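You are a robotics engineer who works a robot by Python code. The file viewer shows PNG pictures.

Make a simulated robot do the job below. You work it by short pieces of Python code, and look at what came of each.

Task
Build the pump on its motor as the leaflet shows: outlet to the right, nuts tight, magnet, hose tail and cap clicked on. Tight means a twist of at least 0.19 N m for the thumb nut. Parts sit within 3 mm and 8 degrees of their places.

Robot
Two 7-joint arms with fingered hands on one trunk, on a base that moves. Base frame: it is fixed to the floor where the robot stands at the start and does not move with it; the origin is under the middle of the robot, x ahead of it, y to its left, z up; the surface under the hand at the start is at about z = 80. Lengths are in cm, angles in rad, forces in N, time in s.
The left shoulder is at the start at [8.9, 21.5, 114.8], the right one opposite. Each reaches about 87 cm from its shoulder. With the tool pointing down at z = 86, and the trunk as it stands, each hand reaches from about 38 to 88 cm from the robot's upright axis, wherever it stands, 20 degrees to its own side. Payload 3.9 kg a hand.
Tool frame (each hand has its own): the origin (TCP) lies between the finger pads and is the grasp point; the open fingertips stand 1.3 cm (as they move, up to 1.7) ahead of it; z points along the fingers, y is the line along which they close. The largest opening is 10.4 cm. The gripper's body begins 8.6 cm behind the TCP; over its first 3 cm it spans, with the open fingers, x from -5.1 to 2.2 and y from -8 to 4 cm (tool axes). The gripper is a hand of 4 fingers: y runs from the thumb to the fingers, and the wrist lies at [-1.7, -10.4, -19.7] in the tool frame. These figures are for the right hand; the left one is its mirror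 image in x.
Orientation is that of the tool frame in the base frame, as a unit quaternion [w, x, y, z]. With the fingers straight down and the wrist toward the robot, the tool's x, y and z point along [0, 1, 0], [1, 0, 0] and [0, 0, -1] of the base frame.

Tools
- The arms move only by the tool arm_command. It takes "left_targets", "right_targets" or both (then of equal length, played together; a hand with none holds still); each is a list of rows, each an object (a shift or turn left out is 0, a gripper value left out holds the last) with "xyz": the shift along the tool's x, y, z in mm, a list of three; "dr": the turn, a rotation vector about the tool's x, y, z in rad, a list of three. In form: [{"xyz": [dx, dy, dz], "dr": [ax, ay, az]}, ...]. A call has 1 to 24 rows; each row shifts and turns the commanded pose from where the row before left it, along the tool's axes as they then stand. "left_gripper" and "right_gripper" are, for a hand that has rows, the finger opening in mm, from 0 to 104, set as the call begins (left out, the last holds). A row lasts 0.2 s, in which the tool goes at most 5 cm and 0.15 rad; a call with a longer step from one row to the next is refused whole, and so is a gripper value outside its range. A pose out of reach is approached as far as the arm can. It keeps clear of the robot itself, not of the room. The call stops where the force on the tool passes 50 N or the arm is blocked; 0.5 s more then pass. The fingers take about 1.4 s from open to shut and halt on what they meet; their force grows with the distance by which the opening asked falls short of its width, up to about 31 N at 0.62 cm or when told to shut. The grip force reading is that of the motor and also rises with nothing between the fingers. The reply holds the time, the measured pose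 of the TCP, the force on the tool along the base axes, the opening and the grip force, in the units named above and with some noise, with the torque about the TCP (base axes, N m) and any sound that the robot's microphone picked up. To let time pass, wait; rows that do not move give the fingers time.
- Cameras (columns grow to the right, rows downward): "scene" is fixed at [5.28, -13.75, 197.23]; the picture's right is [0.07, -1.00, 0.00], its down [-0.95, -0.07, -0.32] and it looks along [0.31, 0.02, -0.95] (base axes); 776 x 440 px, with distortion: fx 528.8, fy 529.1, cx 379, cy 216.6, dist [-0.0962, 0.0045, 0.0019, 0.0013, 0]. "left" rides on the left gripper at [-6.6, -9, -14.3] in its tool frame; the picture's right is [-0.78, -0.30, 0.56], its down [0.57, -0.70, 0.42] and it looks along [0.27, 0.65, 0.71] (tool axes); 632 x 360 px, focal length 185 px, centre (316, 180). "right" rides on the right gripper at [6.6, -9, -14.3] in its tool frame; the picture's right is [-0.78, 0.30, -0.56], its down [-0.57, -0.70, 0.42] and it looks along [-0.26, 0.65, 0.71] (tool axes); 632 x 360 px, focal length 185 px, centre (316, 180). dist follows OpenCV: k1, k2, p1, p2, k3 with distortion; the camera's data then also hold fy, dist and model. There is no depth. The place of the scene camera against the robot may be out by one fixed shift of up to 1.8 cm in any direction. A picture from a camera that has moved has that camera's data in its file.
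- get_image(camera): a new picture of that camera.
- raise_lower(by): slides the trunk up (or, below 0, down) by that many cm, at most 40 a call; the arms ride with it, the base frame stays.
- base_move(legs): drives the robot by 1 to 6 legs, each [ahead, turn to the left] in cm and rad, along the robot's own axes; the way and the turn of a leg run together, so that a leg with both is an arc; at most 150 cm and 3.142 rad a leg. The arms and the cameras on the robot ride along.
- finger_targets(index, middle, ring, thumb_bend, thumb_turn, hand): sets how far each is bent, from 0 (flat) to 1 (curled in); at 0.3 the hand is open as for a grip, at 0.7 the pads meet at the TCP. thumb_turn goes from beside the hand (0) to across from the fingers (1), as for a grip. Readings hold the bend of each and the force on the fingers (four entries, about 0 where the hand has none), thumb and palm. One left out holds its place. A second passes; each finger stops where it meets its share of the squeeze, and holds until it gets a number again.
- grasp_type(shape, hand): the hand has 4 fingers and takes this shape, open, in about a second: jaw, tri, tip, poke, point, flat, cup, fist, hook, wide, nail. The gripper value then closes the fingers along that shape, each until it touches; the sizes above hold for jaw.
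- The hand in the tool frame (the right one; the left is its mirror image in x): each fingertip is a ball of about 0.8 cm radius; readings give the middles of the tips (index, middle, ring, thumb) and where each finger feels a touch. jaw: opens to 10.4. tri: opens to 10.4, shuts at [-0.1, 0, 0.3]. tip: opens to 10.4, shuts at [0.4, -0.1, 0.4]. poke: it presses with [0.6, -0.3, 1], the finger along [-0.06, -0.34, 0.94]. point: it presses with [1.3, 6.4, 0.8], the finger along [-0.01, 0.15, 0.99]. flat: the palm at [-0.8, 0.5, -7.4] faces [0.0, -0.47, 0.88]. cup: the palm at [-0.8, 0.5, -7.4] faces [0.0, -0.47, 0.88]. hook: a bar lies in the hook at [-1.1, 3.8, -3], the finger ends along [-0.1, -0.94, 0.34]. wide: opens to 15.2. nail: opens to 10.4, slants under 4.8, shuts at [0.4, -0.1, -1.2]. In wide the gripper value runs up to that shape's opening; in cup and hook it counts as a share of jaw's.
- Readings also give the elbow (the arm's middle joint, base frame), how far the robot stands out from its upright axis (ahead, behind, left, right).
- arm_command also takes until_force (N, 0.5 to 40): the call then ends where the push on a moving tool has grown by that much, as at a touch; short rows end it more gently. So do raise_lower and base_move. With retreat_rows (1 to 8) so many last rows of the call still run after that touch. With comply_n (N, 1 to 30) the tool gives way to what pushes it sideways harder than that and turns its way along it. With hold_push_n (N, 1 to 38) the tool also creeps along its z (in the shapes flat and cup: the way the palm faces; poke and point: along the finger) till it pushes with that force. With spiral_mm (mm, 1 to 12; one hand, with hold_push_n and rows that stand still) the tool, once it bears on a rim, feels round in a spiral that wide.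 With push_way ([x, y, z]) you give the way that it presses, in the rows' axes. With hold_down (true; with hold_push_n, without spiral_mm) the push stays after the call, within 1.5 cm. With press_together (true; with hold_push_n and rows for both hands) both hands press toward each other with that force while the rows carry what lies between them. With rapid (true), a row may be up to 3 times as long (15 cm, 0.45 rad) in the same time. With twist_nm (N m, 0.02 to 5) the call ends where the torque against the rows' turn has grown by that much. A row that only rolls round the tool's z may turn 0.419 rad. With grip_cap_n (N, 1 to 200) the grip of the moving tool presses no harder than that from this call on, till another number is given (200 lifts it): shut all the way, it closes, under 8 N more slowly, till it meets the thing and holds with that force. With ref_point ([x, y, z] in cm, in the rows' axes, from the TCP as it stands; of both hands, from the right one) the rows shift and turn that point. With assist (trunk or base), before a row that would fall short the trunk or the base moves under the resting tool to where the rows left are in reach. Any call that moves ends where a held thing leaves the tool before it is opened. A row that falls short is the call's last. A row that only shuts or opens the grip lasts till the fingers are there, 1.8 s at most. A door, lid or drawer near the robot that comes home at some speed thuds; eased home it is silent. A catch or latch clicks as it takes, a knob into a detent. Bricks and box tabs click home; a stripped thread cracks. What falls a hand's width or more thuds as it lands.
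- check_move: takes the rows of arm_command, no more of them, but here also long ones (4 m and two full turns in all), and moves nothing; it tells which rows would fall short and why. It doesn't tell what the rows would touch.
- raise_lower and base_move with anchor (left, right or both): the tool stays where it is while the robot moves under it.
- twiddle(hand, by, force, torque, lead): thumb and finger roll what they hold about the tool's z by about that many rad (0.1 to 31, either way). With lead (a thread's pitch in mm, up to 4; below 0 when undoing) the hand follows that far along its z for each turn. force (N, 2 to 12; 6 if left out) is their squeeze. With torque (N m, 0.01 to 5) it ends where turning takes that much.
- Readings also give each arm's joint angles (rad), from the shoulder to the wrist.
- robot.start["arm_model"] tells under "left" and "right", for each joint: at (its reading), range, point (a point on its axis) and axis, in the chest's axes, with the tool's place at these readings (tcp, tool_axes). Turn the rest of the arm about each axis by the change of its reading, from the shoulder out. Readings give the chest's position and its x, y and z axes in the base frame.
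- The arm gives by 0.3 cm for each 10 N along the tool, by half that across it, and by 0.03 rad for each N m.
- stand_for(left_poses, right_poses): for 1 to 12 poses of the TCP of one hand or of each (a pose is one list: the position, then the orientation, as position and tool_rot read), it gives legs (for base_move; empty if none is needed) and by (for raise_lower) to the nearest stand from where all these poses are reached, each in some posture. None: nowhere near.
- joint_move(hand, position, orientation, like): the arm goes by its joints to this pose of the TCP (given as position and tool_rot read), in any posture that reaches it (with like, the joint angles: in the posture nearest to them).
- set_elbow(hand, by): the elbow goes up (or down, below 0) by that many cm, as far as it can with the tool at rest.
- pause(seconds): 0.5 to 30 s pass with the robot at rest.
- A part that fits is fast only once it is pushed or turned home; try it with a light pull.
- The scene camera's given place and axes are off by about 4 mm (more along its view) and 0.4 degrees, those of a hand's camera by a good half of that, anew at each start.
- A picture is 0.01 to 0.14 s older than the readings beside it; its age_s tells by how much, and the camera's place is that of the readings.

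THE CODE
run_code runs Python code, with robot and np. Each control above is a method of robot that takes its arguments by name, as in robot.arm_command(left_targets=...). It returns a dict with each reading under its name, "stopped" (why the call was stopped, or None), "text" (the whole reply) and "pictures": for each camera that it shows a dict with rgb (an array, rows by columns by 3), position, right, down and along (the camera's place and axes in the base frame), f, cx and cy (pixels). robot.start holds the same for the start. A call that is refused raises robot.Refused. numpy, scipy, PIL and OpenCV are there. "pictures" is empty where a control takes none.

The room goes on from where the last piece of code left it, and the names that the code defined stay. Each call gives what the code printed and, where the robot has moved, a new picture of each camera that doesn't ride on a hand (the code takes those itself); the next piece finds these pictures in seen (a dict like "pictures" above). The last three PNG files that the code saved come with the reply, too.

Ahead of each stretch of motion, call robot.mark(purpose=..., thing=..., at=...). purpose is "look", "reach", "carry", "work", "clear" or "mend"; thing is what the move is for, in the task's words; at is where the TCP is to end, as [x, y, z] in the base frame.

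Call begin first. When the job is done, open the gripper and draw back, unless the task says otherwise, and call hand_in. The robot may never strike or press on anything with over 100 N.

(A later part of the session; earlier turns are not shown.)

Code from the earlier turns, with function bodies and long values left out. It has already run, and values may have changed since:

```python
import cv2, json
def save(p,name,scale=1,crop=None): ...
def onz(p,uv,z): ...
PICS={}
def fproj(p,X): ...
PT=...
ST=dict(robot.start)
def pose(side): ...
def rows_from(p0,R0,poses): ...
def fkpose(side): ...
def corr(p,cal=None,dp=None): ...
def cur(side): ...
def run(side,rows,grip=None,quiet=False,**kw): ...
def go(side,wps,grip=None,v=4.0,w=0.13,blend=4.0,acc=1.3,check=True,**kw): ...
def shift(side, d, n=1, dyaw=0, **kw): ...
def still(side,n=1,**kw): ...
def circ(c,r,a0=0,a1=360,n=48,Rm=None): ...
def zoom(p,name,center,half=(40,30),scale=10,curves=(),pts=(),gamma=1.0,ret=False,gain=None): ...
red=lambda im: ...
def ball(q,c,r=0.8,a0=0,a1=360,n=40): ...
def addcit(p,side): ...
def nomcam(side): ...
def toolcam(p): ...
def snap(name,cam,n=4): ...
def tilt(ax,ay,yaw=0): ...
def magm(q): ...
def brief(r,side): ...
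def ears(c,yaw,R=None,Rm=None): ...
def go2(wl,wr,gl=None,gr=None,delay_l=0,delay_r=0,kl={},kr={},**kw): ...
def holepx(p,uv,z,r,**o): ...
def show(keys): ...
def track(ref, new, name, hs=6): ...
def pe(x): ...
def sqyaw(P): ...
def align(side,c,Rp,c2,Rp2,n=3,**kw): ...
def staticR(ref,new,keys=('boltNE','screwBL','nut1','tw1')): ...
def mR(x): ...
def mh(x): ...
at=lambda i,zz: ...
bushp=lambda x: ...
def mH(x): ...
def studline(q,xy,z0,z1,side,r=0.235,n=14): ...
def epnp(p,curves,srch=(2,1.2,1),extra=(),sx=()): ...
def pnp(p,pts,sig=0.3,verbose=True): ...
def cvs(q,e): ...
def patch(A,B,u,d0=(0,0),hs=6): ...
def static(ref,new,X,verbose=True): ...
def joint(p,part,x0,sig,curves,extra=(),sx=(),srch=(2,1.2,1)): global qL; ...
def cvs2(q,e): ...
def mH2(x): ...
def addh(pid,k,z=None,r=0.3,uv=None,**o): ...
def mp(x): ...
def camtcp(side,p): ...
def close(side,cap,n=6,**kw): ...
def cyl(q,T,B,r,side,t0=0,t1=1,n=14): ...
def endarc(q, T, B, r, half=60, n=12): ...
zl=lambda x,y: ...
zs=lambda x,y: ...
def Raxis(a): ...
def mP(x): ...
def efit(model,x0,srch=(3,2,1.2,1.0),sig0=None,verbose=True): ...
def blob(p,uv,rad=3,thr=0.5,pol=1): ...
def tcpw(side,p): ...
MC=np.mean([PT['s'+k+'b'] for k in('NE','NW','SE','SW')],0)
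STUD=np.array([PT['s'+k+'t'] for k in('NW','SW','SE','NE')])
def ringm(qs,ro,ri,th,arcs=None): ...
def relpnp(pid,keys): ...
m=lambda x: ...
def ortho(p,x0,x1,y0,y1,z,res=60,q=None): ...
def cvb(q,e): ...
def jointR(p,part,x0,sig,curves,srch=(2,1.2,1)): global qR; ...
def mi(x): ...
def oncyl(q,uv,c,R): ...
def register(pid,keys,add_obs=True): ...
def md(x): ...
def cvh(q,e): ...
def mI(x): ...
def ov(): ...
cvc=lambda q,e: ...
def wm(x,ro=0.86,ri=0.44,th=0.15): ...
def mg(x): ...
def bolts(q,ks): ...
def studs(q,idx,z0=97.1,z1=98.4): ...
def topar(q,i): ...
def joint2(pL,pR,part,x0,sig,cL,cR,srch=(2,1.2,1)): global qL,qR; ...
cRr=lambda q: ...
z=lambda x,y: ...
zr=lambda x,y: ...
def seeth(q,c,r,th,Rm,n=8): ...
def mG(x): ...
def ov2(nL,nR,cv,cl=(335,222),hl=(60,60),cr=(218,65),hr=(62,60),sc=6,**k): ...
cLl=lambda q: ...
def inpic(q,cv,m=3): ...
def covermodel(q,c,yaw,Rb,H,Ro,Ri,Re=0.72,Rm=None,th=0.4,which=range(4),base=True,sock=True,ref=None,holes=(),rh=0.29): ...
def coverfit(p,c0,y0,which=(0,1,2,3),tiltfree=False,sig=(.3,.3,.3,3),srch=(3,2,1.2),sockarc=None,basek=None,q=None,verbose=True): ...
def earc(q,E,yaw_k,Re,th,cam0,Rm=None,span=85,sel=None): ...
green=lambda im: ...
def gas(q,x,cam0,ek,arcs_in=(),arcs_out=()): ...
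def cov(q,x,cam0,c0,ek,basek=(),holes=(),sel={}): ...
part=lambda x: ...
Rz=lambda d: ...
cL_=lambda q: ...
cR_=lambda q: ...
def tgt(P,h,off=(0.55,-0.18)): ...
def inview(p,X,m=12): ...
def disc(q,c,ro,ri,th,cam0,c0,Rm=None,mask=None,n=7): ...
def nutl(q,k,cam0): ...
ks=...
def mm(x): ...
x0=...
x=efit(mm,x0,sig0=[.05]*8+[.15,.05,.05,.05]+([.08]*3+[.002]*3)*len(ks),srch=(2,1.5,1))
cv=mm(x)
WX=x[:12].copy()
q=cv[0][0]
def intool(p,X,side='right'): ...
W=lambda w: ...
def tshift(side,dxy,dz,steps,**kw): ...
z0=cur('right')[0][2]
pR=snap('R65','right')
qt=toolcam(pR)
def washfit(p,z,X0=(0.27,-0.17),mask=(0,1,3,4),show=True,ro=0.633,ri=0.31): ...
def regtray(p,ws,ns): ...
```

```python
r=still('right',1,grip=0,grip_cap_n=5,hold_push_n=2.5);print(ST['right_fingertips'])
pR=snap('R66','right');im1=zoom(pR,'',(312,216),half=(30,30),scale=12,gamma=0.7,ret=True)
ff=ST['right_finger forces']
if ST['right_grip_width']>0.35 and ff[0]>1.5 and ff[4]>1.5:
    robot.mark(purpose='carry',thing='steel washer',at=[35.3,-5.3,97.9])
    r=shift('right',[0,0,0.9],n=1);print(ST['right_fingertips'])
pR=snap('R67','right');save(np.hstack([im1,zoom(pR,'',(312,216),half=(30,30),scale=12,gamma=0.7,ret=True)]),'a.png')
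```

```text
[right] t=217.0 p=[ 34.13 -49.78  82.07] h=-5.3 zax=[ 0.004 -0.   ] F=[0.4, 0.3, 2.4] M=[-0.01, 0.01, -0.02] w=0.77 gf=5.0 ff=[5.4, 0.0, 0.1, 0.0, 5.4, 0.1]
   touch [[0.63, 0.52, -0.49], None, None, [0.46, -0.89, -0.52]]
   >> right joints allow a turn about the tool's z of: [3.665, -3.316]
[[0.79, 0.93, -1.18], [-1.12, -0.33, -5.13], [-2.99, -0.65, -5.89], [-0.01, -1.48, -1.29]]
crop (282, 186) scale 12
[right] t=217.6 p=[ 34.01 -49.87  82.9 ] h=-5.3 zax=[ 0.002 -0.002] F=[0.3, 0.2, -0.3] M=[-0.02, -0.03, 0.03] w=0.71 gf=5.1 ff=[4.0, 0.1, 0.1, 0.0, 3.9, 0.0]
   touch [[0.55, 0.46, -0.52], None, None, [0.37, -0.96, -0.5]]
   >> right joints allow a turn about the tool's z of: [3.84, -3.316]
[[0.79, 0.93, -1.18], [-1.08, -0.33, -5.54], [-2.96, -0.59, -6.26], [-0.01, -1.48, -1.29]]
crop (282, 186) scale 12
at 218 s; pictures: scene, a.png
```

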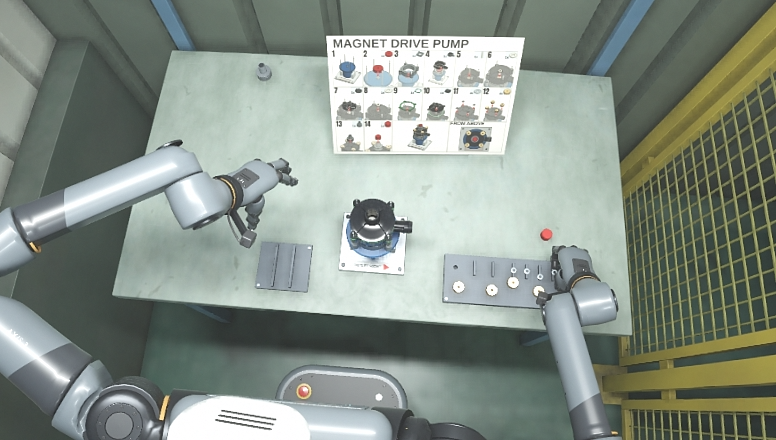

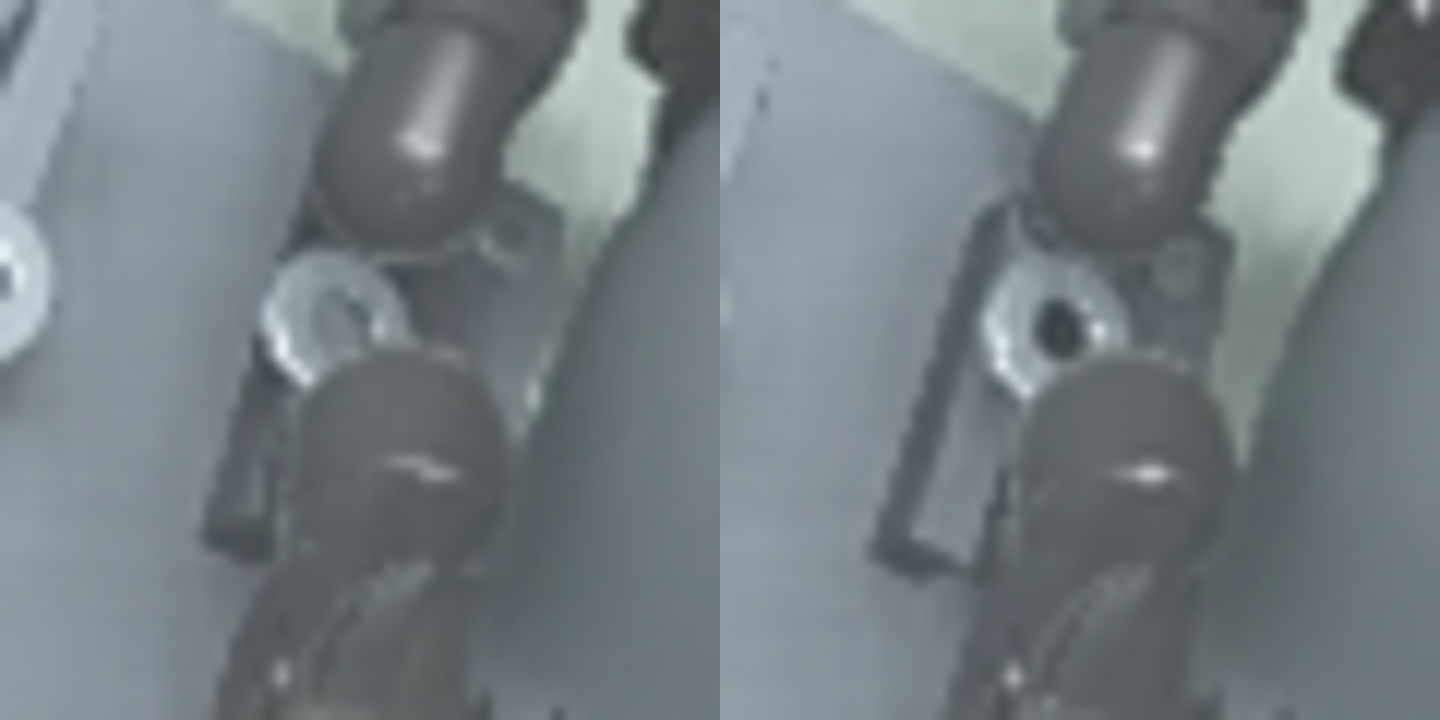

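```python
WH=washfit(pR,-0.5,(0.35,-0.25),mask=(0,1,2,4,5),show=False);print(WH)
h=75;t=tgt(STUD[1],h,(0.5,-0.25));print(t)
r=go('right',[(34,-49,92,0),(34.5,-25,104,45),(*t,104,h),(*t,99.0,h)],v=3.6,blend=5)
pL=snap('L53','left');pR=snap('R68','right');pS=snap('S28','scene')
def three(X,hl=30,sc=8,cv=None,gam=0.7,qs=None):
    qs=qs or (pL,pR,pS);ims=[]
    for p,f in zip(qs,(1,1,0.5)):
        ims.append(zoom(p,'',np.array(X),half=(int(hl*f),int(hl*f)),scale=int(sc/f),gamma=gam,ret=True,curves=[c_[1] for c_ in (cv or []) if c_[0]['cam']==p['cam']]))
    save(np.hstack(ims),'a.png')
three(STUD[1]);save(pL,'b.png',2.3)
```

```text
[ 0.395 -0.174 -0.5  ]
[35.8   -4.726]
[right] t=221.9 p=[35.79 -4.58 99.14] h=75.2 zax=[-0.002  0.006] F=[-0.2, -0.6, -0.1] M=[0.02, -0.01, 0.0] w=0.67 gf=5.0 ff=[3.8, 0.1, 0.1, 0.1, 3.8, 0.0]
   touch [[0.51, 0.47, -0.56], None, None, [0.44, -0.93, -0.41]]
   >> right joints allow a turn about the tool's z of: [2.618, -3.316]
crop (410, 91) scale 8
crop (274, 187) scale 8
crop (338, 218) scale 16
at 222 s; pictures: scene, a.png, b.png
```

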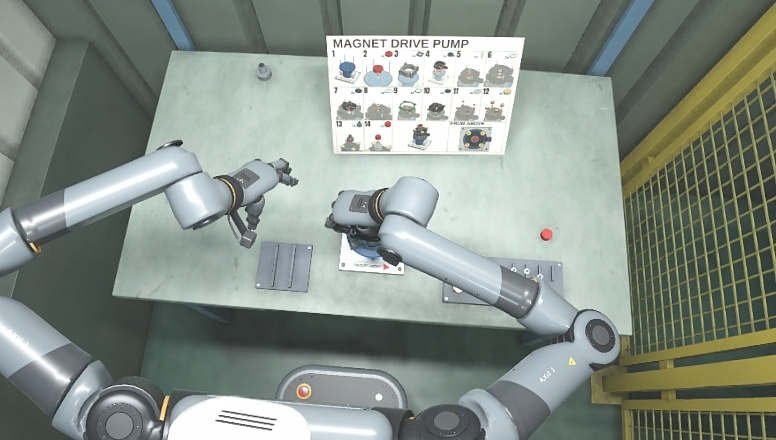

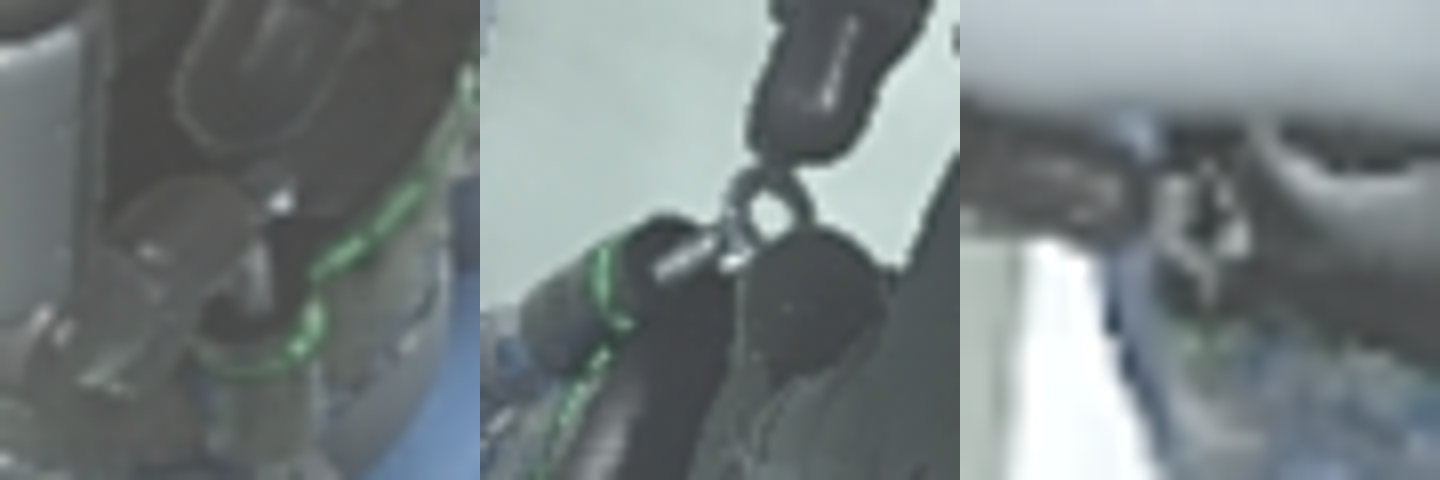

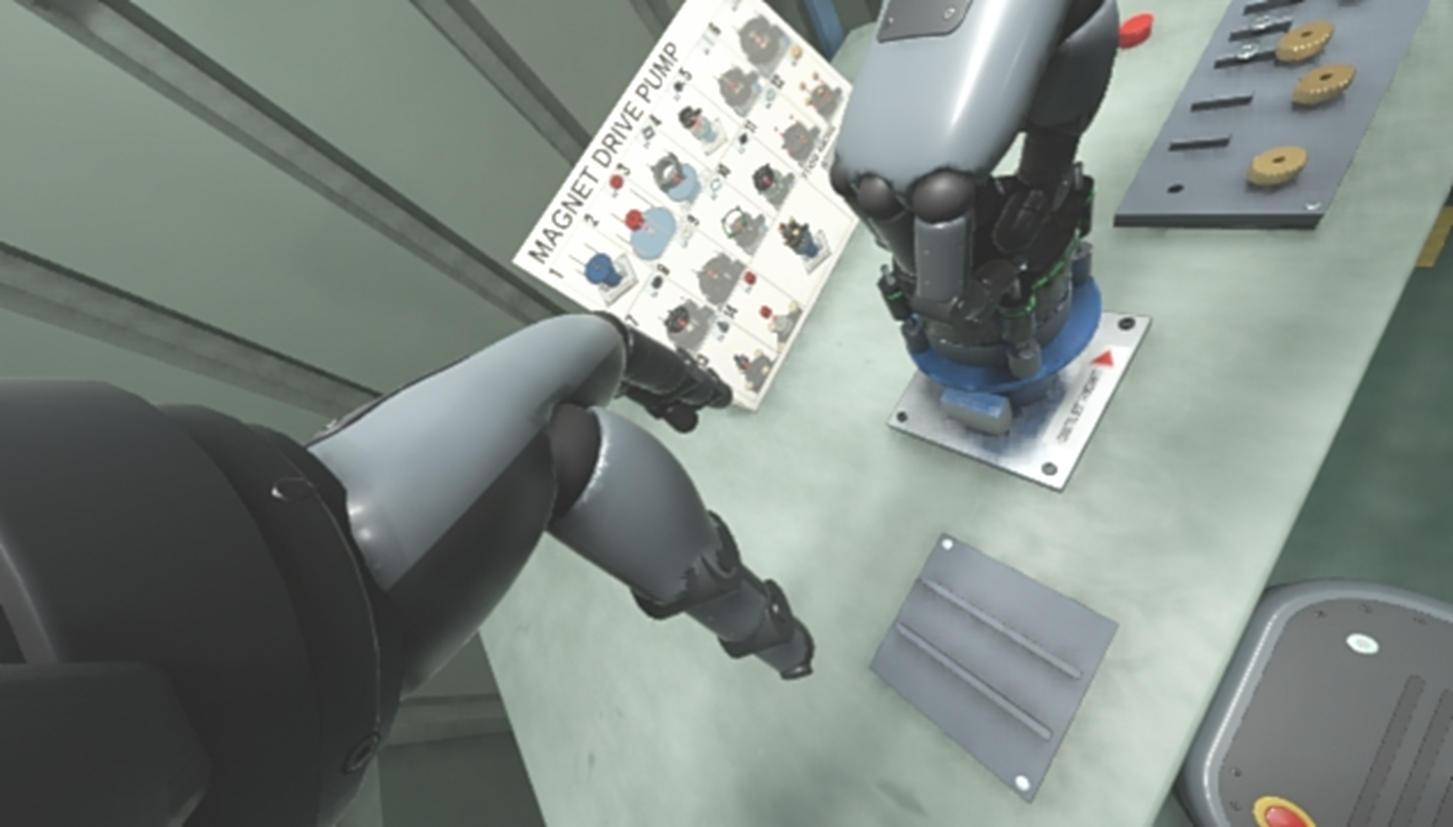

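```python
save(pR,'a.png',2.3)
zoom(pR,'b.png',(280,240),half=(62,50),scale=11,gamma=0.6,pts=[STUD[1],STUD[2],PT['boltSW']])
zoom(pS,'c.png',STUD[1]+[0,0,0.5],half=(22,18),scale=28,gamma=0.7,pts=[STUD[1]])
```

```text
b.png crop (218, 190) scale 11
c.png crop (331, 214) scale 28
at 222 s; pictures: a.png, b.png, c.png
```

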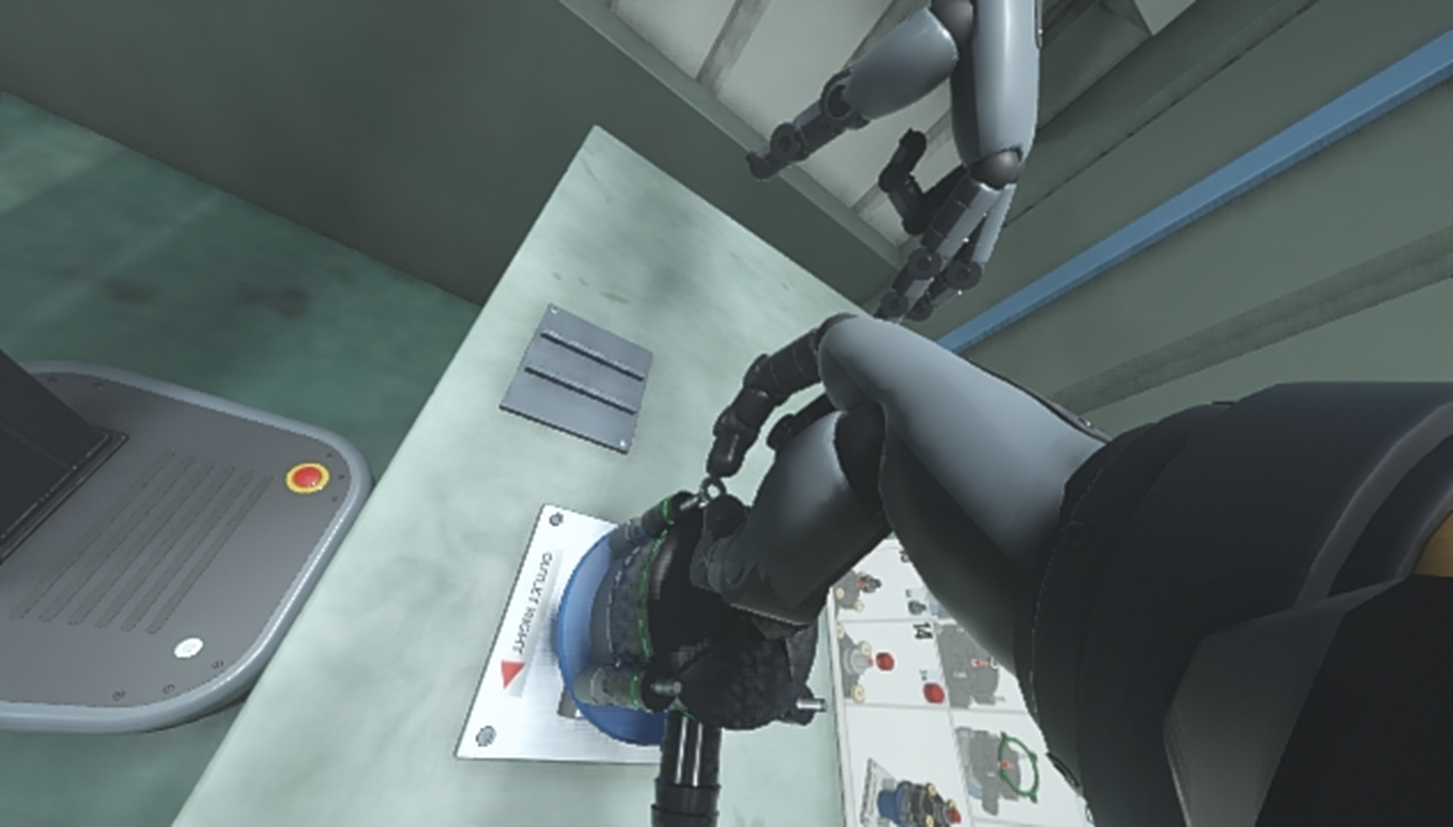

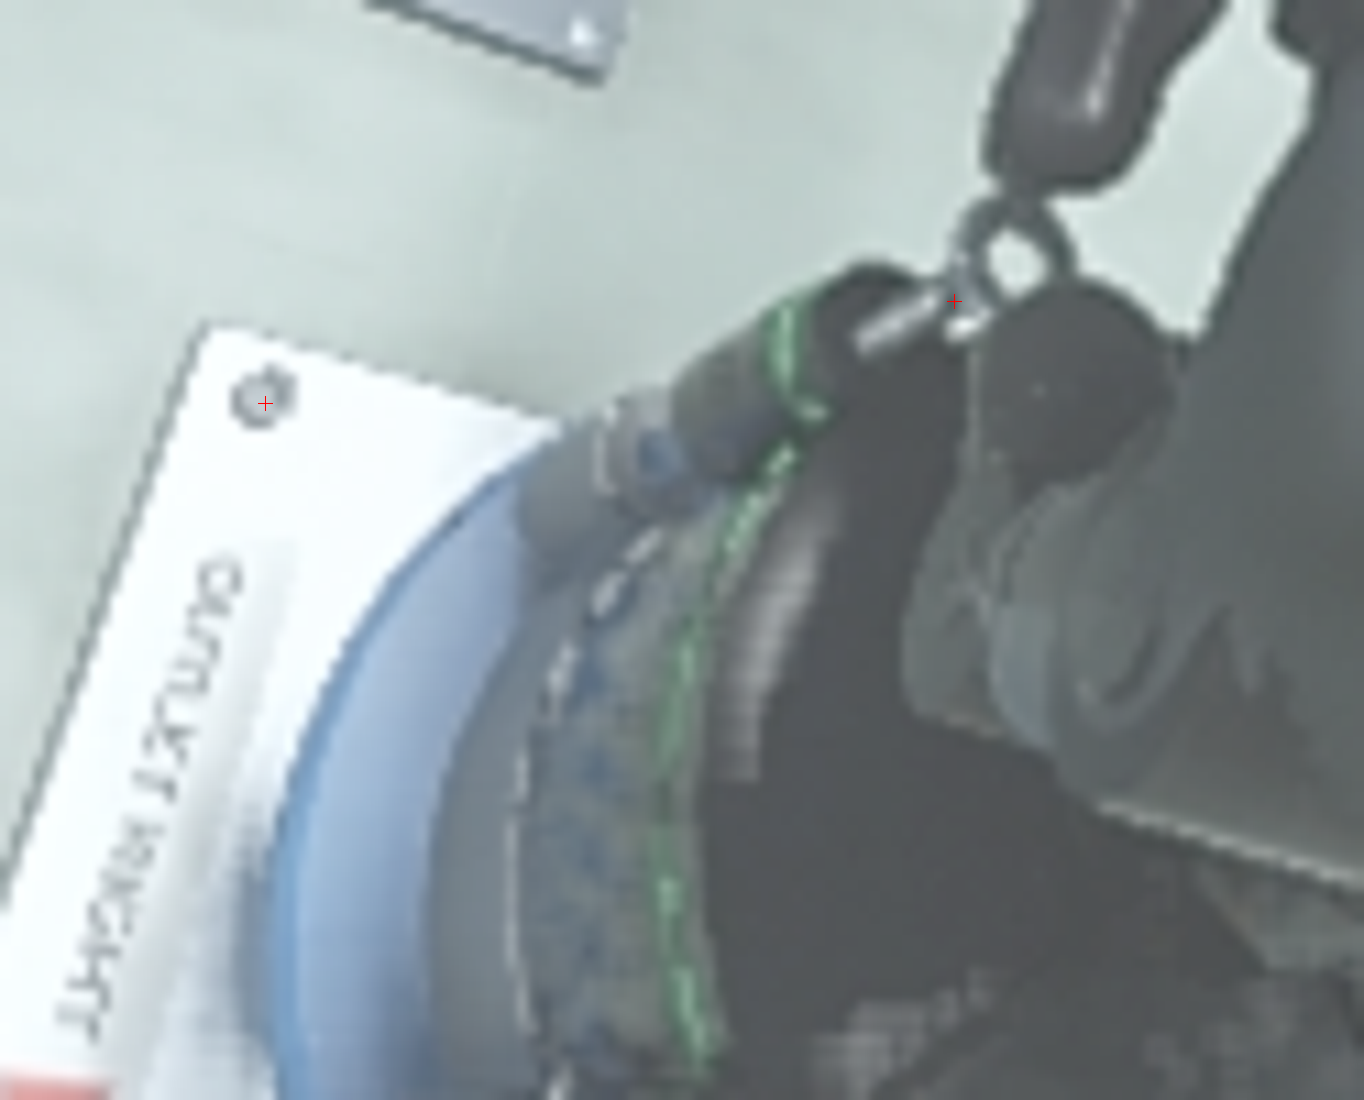

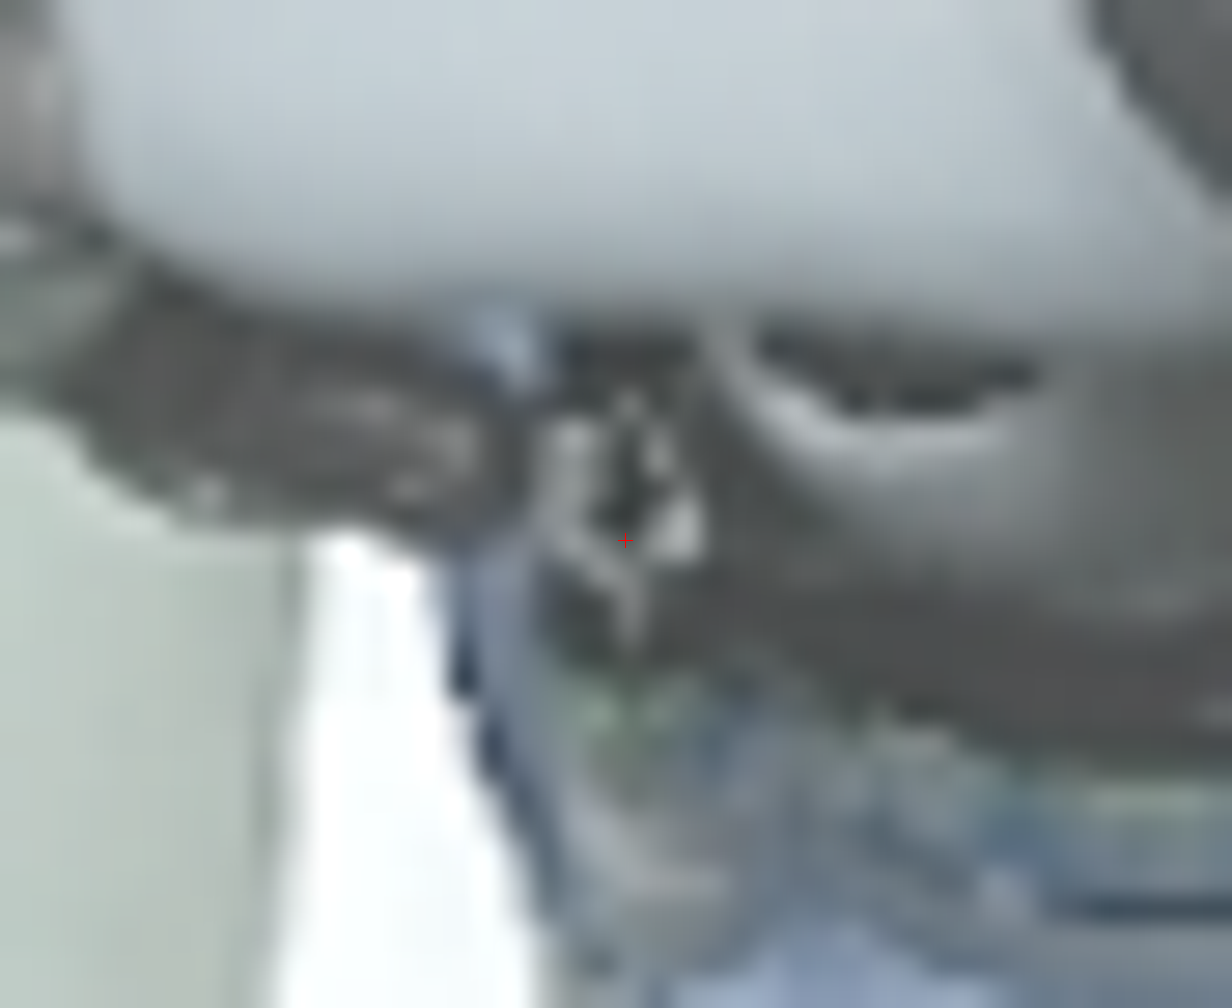

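```python
HM=np.zeros((360,632),np.uint8)
poly=np.array([(704,474),(712,430),(745,365),(800,335),(830,315),(900,320),(1110,435),(1290,382),(1453,382),(1453,827),(1080,827),(1020,680),(890,530),(830,590),(810,627),(720,607),(690,582),(700,540),(703,505),(730,492),(750,505),(770,455),(745,450),(735,478)])/2.3
cv2.fillPoly(HM,[poly.round().astype(np.int32)],1);HM=cv2.dilate(HM,np.ones((5,5),np.uint8))
ZC=97.31
def solid(P):
    r=np.hypot(P[...,0]-MC[0],P[...,1]-MC[1]);z=P[...,2]
    s=((r<4.5)&(z>90)&(z<ZC))|((r<4.3)&(z>=ZC)&(z<ZC+(4.3-r)*0.5))|((r<1.45)&(z<100.75)&(z>90))|((r<6.3)&(z>89.4)&(z<89.98))|((r<4)&(z>81)&(z<90))
    s|=(np.hypot(P[...,0]-MC[0],z-94.6)<1.35)&(P[...,1]<MC[1])&(P[...,1]>-17)
    for S in STUD: s|=(np.hypot(P[...,0]-S[0],P[...,1]-S[1])<0.68)&(z>90)&(z<ZC-0.05)
    return s
def visible(q,cv,mask=None,extra=None):
    u=fproj(q,cv);H_,W_=q['rgb'].shape[:2];ok=(u[:,0]>3)&(u[:,1]>3)&(u[:,0]<W_-4)&(u[:,1]<H_-4)&((cv-q['position'])@q['along']>1)
    if mask is not None: ok&=mask[np.clip(u[:,1].round().astype(int),0,H_-1),np.clip(u[:,0].round().astype(int),0,W_-1)]==0
    d=q['position']-cv;d/=np.linalg.norm(d,axis=1)[:,None];P=cv[:,None]+d[:,None]*np.arange(0.3,26,0.12)[None,:,None]
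    ok&=~solid(P).any(1)
    if extra is not None: ok&=~extra(P).any(1)
    return ok
def runs(q,curves,mask=None,extra=None,minn=3):
    out=[]
    for cv,o in curves:
        ok=visible(q,cv,mask,extra);idx=np.where(ok)[0]
        for g in np.split(idx,np.where(np.diff(idx)>1)[0]+1):
            if len(g)>=minn: out.append((cv[g],o))
    return out
def motorcurves(q,st=(0,1,2,3),COV=None):
    cam0=np.array(q['position']);out=studs(q,list(st),97.6,98.5)+[topar(q,i) for i in st]+bolts(q,['boltSW','boltSE','boltNE','boltNW'])
    out+=[(circ(PT[k],.33,0,345,10),{}) for k in('gscrewNE','gscrewSW','screwBL')]
    E=ears([COV[0],COV[1],COV[2]],COV[3])
    for k in range(4):
        v=E[k]-cam0;ae=np.degrees(np.arctan2(v[1],v[0]));a0=45+90*k;t=np.arange(-90,91,10.)+a0;t=t[np.cos(np.radians(t-ae))>0.1]
        if len(t)>2 and np.ptp(t)<=10*(len(t)-1)+1: out+=[(circ(E[k],0.745,t[0],t[-1],len(t)),{'thr':12})]
        for s_ in(1,-1):
            v2=v[:2]/np.linalg.norm(v[:2]);o=s_*np.array([-v2[1],v2[0]])
            if o@(E[k][:2]-MC[:2])/4.9>0.0: out+=[(studline(q,E[k],94.6,96.4,s_,r=0.745,n=6),{'thr':12})]
    return out
# seated cover pose from L52 (+ S27)
p=PICS['L52'];p['dp']=PICS['L48']['dp'].copy();q0=corr(p);COV=np.array([38.69,-8.32,ZC,-0.2])
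cs=runs(q0,motorcurves(q0,COV=COV))
def regm(p,cs,srch=(2.5,1.5,1)):
    def mm(x):
        q=corr(p,None,x);q['_c']=1;return [(q,c_,o) for c_,o in cs]
    p['dp']=efit(mm,p.get('dp',np.zeros(6)),sig0=[.08]*3+[.002]*3,srch=srch,verbose=False);return mm(p['dp'])
cvL=regm(p,cs)
q0=corr(pR);cs=runs(q0,motorcurves(q0,COV=COV),HM);cvR=regm(pR,cs);print(p['dp'],pR['dp'])
save(np.hstack([zoom(cvL[0][0],'',(425,105),half=(62,62),scale=6,gamma=0.7,ret=True,curves=[c_[1] for c_ in cvL]),zoom(cvR[0][0],'',(290,265),half=(75,75),scale=5,gamma=0.6,ret=True,curves=[c_[1] for c_ in cvR])[:744]]),'a.png')
```

```text
[-0.037 -0.01   0.06   0.003  0.    -0.002] [-0.004  0.074  0.045  0.001  0.001 -0.   ]
crop (363, 43) scale 6
crop (215, 190) scale 5
at 222 s; pictures: a.png
```

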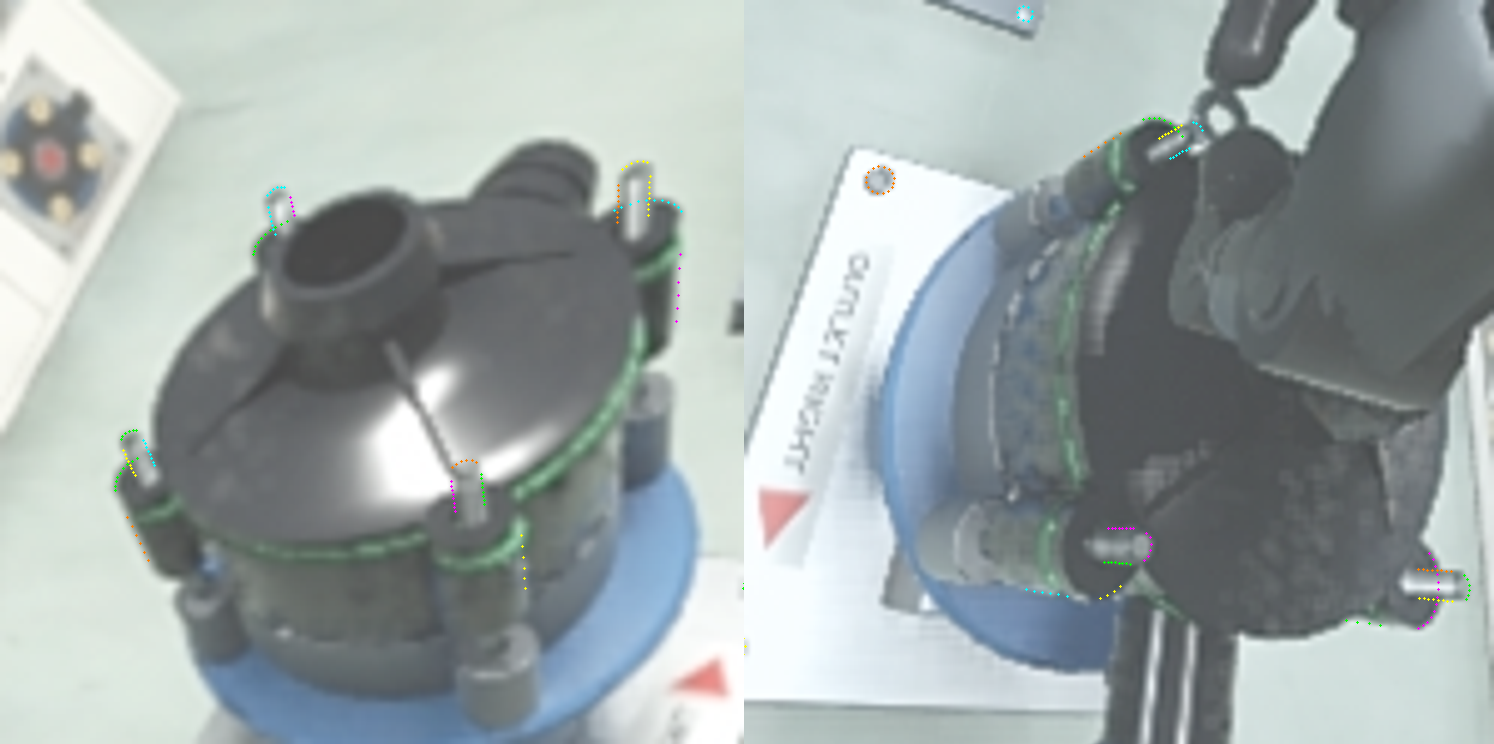

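```python
def fromtool(p,X):
    q=corr(p);qt=toolcam(p);A=np.array([q['right'],q['down'],q['along']]);B=np.array([qt['right'],qt['down'],qt['along']])
    return q['position']+A.T@(B@(np.array(X)-qt['position']))
p=PICS['R66'];regtray(p,[1,2,3],['nut2','nut3','nut4'])
for z in(-0.4,-0.5,-0.6):
    w_=washfit(p,z,(0.35,-0.25),mask=(1,2,4,5),show=False);print('R66',w_,fromtool(p,w_))
print(washfit(PICS['R67'],-0.5,(0.35,-0.25),mask=(1,2,4,5),show=False))
w_=washfit(pR,-0.5,(0.4,-0.2),mask=(1,2,4,5));X=fromtool(pR,w_);print(w_,X,X-STUD[1])
# scene
qS=corr(pS);print('scene washer',onz(qS,(331+(622+0.5)/28-0.5,214+(492+0.5)/28-0.5),X[2]),'stud',onz(qS,(331+(625)/28-0.5,214+(630)/28-0.5),97.5))
```

```text
R66 [ 0.368 -0.063 -0.4  ] [ 34.122 -49.25   82.458]
R66 [ 0.406 -0.13  -0.5  ] [ 34.059 -49.207  82.558]
R66 [ 0.447 -0.196 -0.6  ] [ 33.996 -49.16   82.658]
[ 0.399 -0.176 -0.5  ]
a.png crop (282, 190) scale 16
[ 0.371 -0.212 -0.5  ] [35.3   -4.873 99.688] [ 0.048 -0.035  0.935]
scene washer [35.321 -4.856 99.688] stud [34.972 -4.792 97.5  ]
at 222 s; pictures: a.png
```

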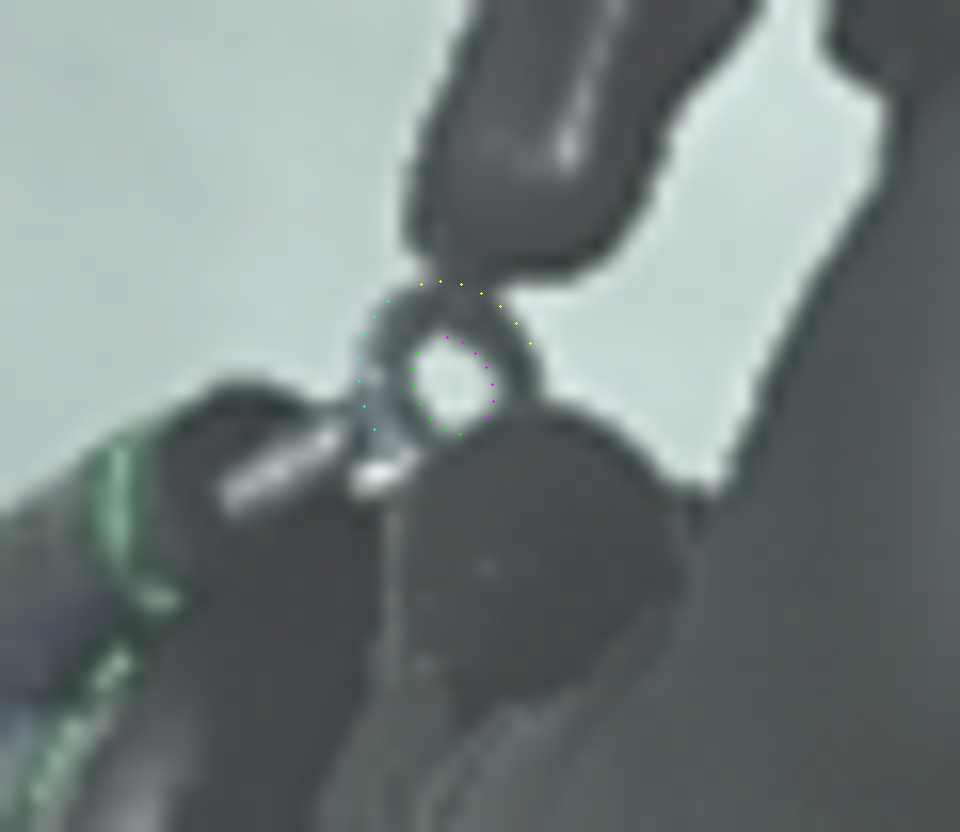

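```python
r=shift('right',[-0.06,0.03,-0.62],n=2)
ZT=-0.46
def meas(i,nm,mask=(1,2,4,5),scene=True):
    global pR,pL,pS
    pR=snap('R%d'%nm,'right');pL=snap('LL%d'%nm,'left');pS=snap('SS%d'%nm,'scene',n=8)
    q0=corr(pR);cs=runs(q0,[c_ for c_ in motorcurves(q0,COV=COV)],HM|WM)
    cvR=regm(pR,cs);w_=washfit(pR,ZT,WH[:2],mask=mask,show=False);X=fromtool(pR,w_)
    print('dp',pR['dp'][:3].round(2),'tool',w_,'washer',X,'off',X-STUD[i])
    q=cvR[0][0];ring=[circ(X,0.633,n=30),circ(X,0.31,n=16)]
    im=[zoom(q,'',X,half=(20,20),scale=12,gamma=0.6,ret=True,curves=[c_[1] for c_ in cvR]+ring),zoom(pL,'',STUD[i],half=(20,20),scale=12,gamma=0.6,ret=True),zoom(pS,'',STUD[i],half=(10,10),scale=24,gamma=0.7,ret=True,curves=ring,pts=[STUD[i]])]
    save(np.hstack(im),'a.png');return X
WM=np.zeros((360,632),np.uint8);cv2.ellipse(WM,(310,214),(8,8),0,0,360,1,-1)
WH=washfit(pR,ZT,(0.38,-0.2),mask=(1,2,4,5),show=False)
X=meas(1,69)
```

```text
[right] t=222.8 p=[35.75 -4.61 98.59] h=75.2 zax=[-0.001  0.007] F=[-0.1, 0.3, 0.0] M=[0.01, -0.03, 0.01] w=0.66 gf=5.0 ff=[4.6, 0.0, 0.1, 0.0, 4.5, 0.0]
   touch [[0.51, 0.35, -0.5], None, None, [0.48, -0.97, -0.41]]
   >> right joints allow a turn about the tool's z of: [2.618, -3.316]
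dp [-0.04 -0.05  0.04] tool [ 0.399 -0.165 -0.46 ] washer [35.292 -4.797 99.014] off [0.039 0.041 0.26 ]
crop (290, 193) scale 12
crop (419, 102) scale 12
crop (343, 223) scale 24
at 223 s; pictures: scene, a.png
```

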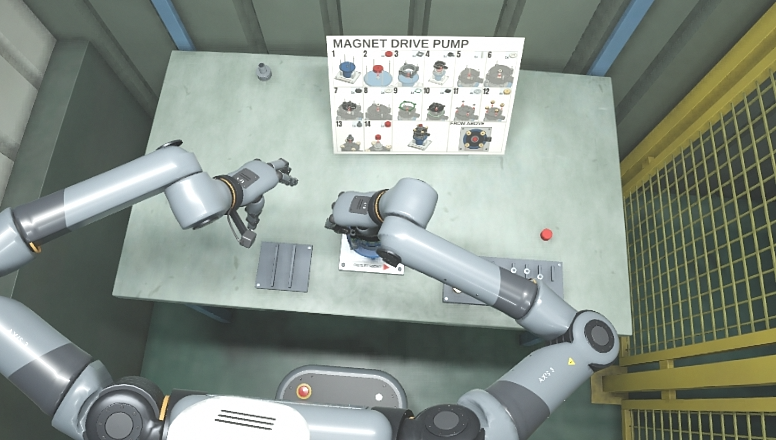

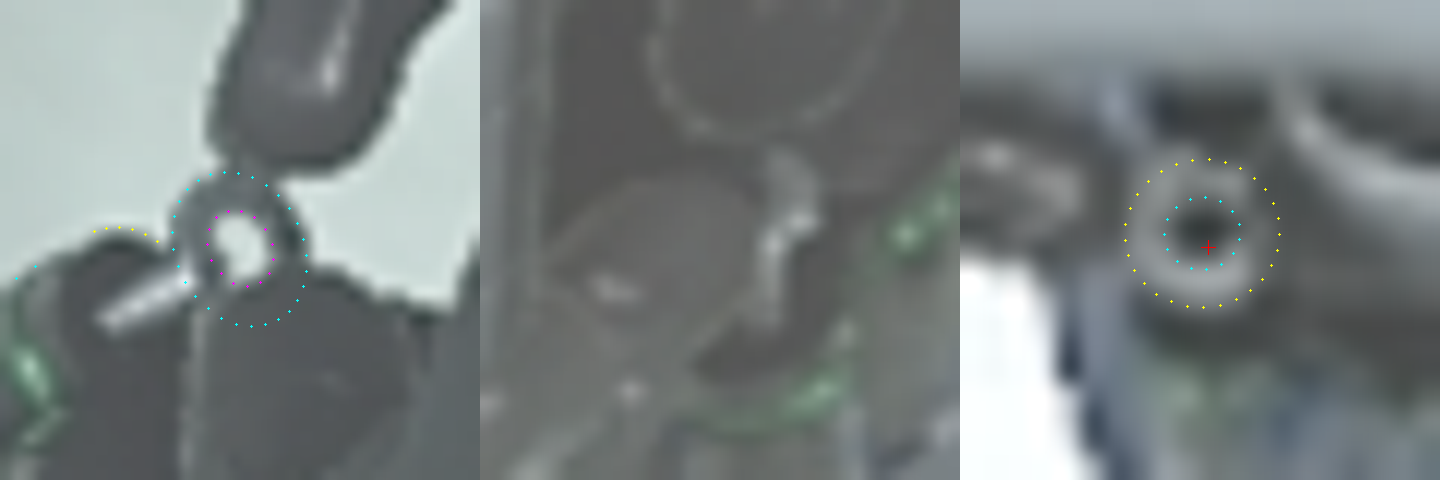

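```python
def thread(dxy,steps,side='right',**kw):
    p0,R0=cur(side);ps=[(p0+np.array([dxy[0],dxy[1],-s]),R0) for s in steps]
    r=run(side,rows_from(p0,R0,ps),**kw);print('down',p0[2]-cur(side)[0][2]);return r
r=thread((-0.04,-0.03),[0.05,0.2,0.35,0.55,0.8],until_force=1.5)
X=meas(1,70)
```

```text
[right] t=224.4 p=[35.62 -4.74 98.14] h=75.2 zax=[-0.001  0.007] F=[0.3, -0.7, 0.4] M=[0.03, 0.0, 0.06] w=0.66 gf=4.6 ff=[4.2, 0.0, 0.1, 0.0, 4.3, 0.1]
   touch [[0.37, 0.41, -0.54], None, None, [0.41, -0.77, -0.48]]
   >> right joints allow a turn about the tool's z of: [2.618, -3.316] | stopped in row 5 (right hand): the force on the tool changed by as much as was asked; the commanded pose now lies on the row's line, as far along as the tool got
down 0.4472579638222669
dp [-0.   -0.08  0.05] tool [ 0.457 -0.198 -0.46 ] washer [35.133 -4.83  98.59 ] off [-0.119  0.007 -0.163]
crop (289, 193) scale 12
crop (419, 102) scale 12
crop (343, 223) scale 24
at 224 s; pictures: scene, a.png
```

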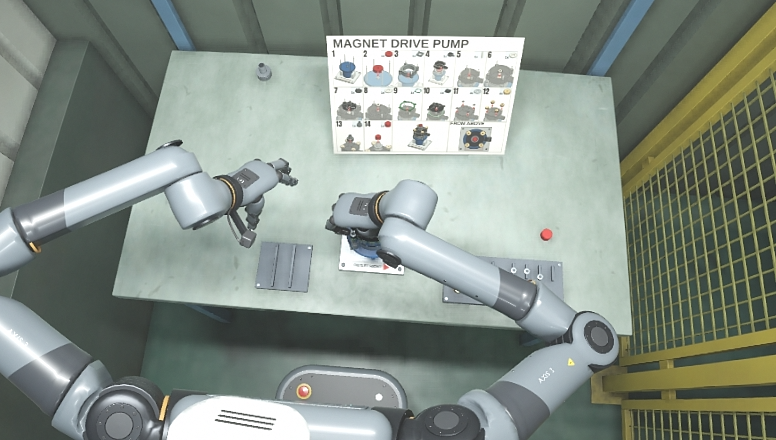

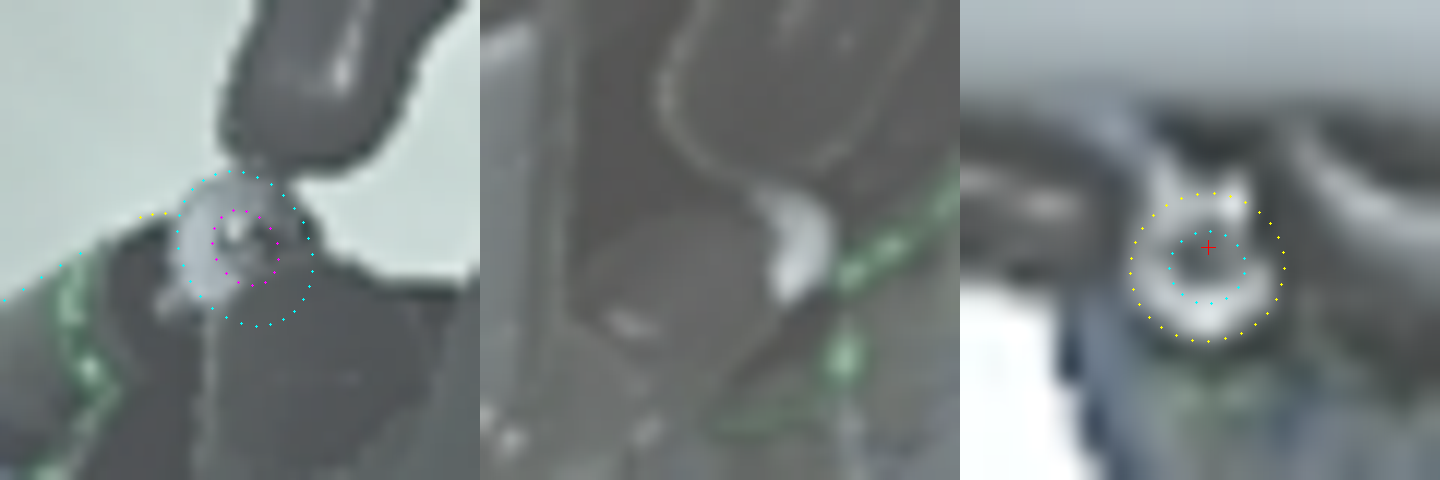

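```python
qR=corr(pR);qR['_c']=1;qS=corr(pS);qS['_c']=1;cR0=qR['position'];X0=X.copy()
def m(x):
    Rm=tilt(x[3],x[4]);return disc(qR,x[:3],0.633,0.31,0.1,cR0,X0,Rm,mask=(1,2,4,5))+[(qR,circ(x[:3],0.633,-30,20,5,Rm),{})]+disc(qS,x[:3],0.633,0.31,0.1,qS['position'],X0,Rm,mask=(2,3,4,5),n=5)
x=efit(m,[*X0,0,-0.3],sig0=[.1,.1,.05,.05,.4],srch=(1.5,1.2,1));print(x[:3]-STUD[1]);cv=m(x)
top=circ(STUD[1],0.235,n=16)
save(np.hstack([zoom(qR,'',X0,half=(15,15),scale=24,gamma=0.6,ret=True,curves=[top]+[np.vstack([c_[1] for c_ in cv if c_[0]['cam']=='right'])]),zoom(qS,'',X0,half=(8,8),scale=45,gamma=0.7,ret=True,curves=[top]+[np.vstack([c_[1] for c_ in cv if c_[0]['cam']=='scene'])])]),'a.png')
print(pose('right')[0],fkpose('right')[0])
```

```text
fit [35.192 -4.815 98.568 -0.007 -0.201] sd [0.026 0.025 0.04  0.045 0.076] med px 0.18 n [5, 7, 7, 7, 3, 5, 5, 4, 5]
[-0.06   0.022 -0.185]
crop (294, 198) scale 24
crop (345, 226) scale 45
[35.61 -4.87 98.15] [35.636 -4.615 98.135]
at 224 s; pictures: a.png
```

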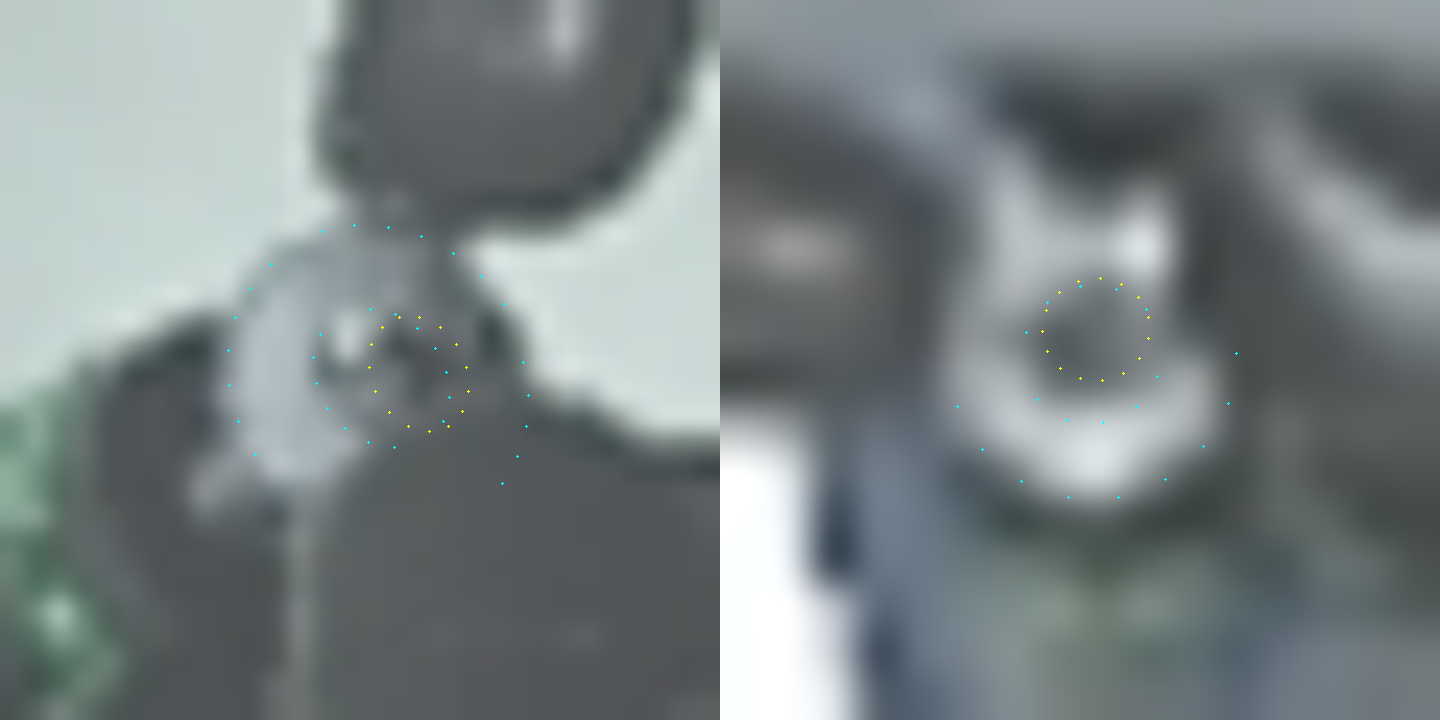

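```python
r=thread((0.08,-0.01),[0.0,0.1,0.25,0.4],until_force=2)
X=meas(1,71)
```

```text
[right] t=225.6 p=[35.78 -4.72 97.71] h=75.2 zax=[-0.001  0.008] F=[-0.2, -0.6, -0.5] M=[0.0, -0.02, 0.0] w=0.66 gf=5.2 ff=[4.3, 0.0, 0.1, 0.0, 4.3, 0.0]
   touch [[0.43, 0.38, -0.57], None, None, [0.3, -0.78, -0.5]]
   >> right joints allow a turn about the tool's z of: [2.618, -3.316]
down 0.43337835937722957
dp [-0.02  0.02 -0.  ] tool [ 0.447 -0.197 -0.46 ] washer [35.212 -4.848 98.12 ] off [-0.04  -0.011 -0.633]
crop (289, 193) scale 12
crop (419, 102) scale 12
crop (343, 223) scale 24
at 226 s; pictures: scene, a.png
```

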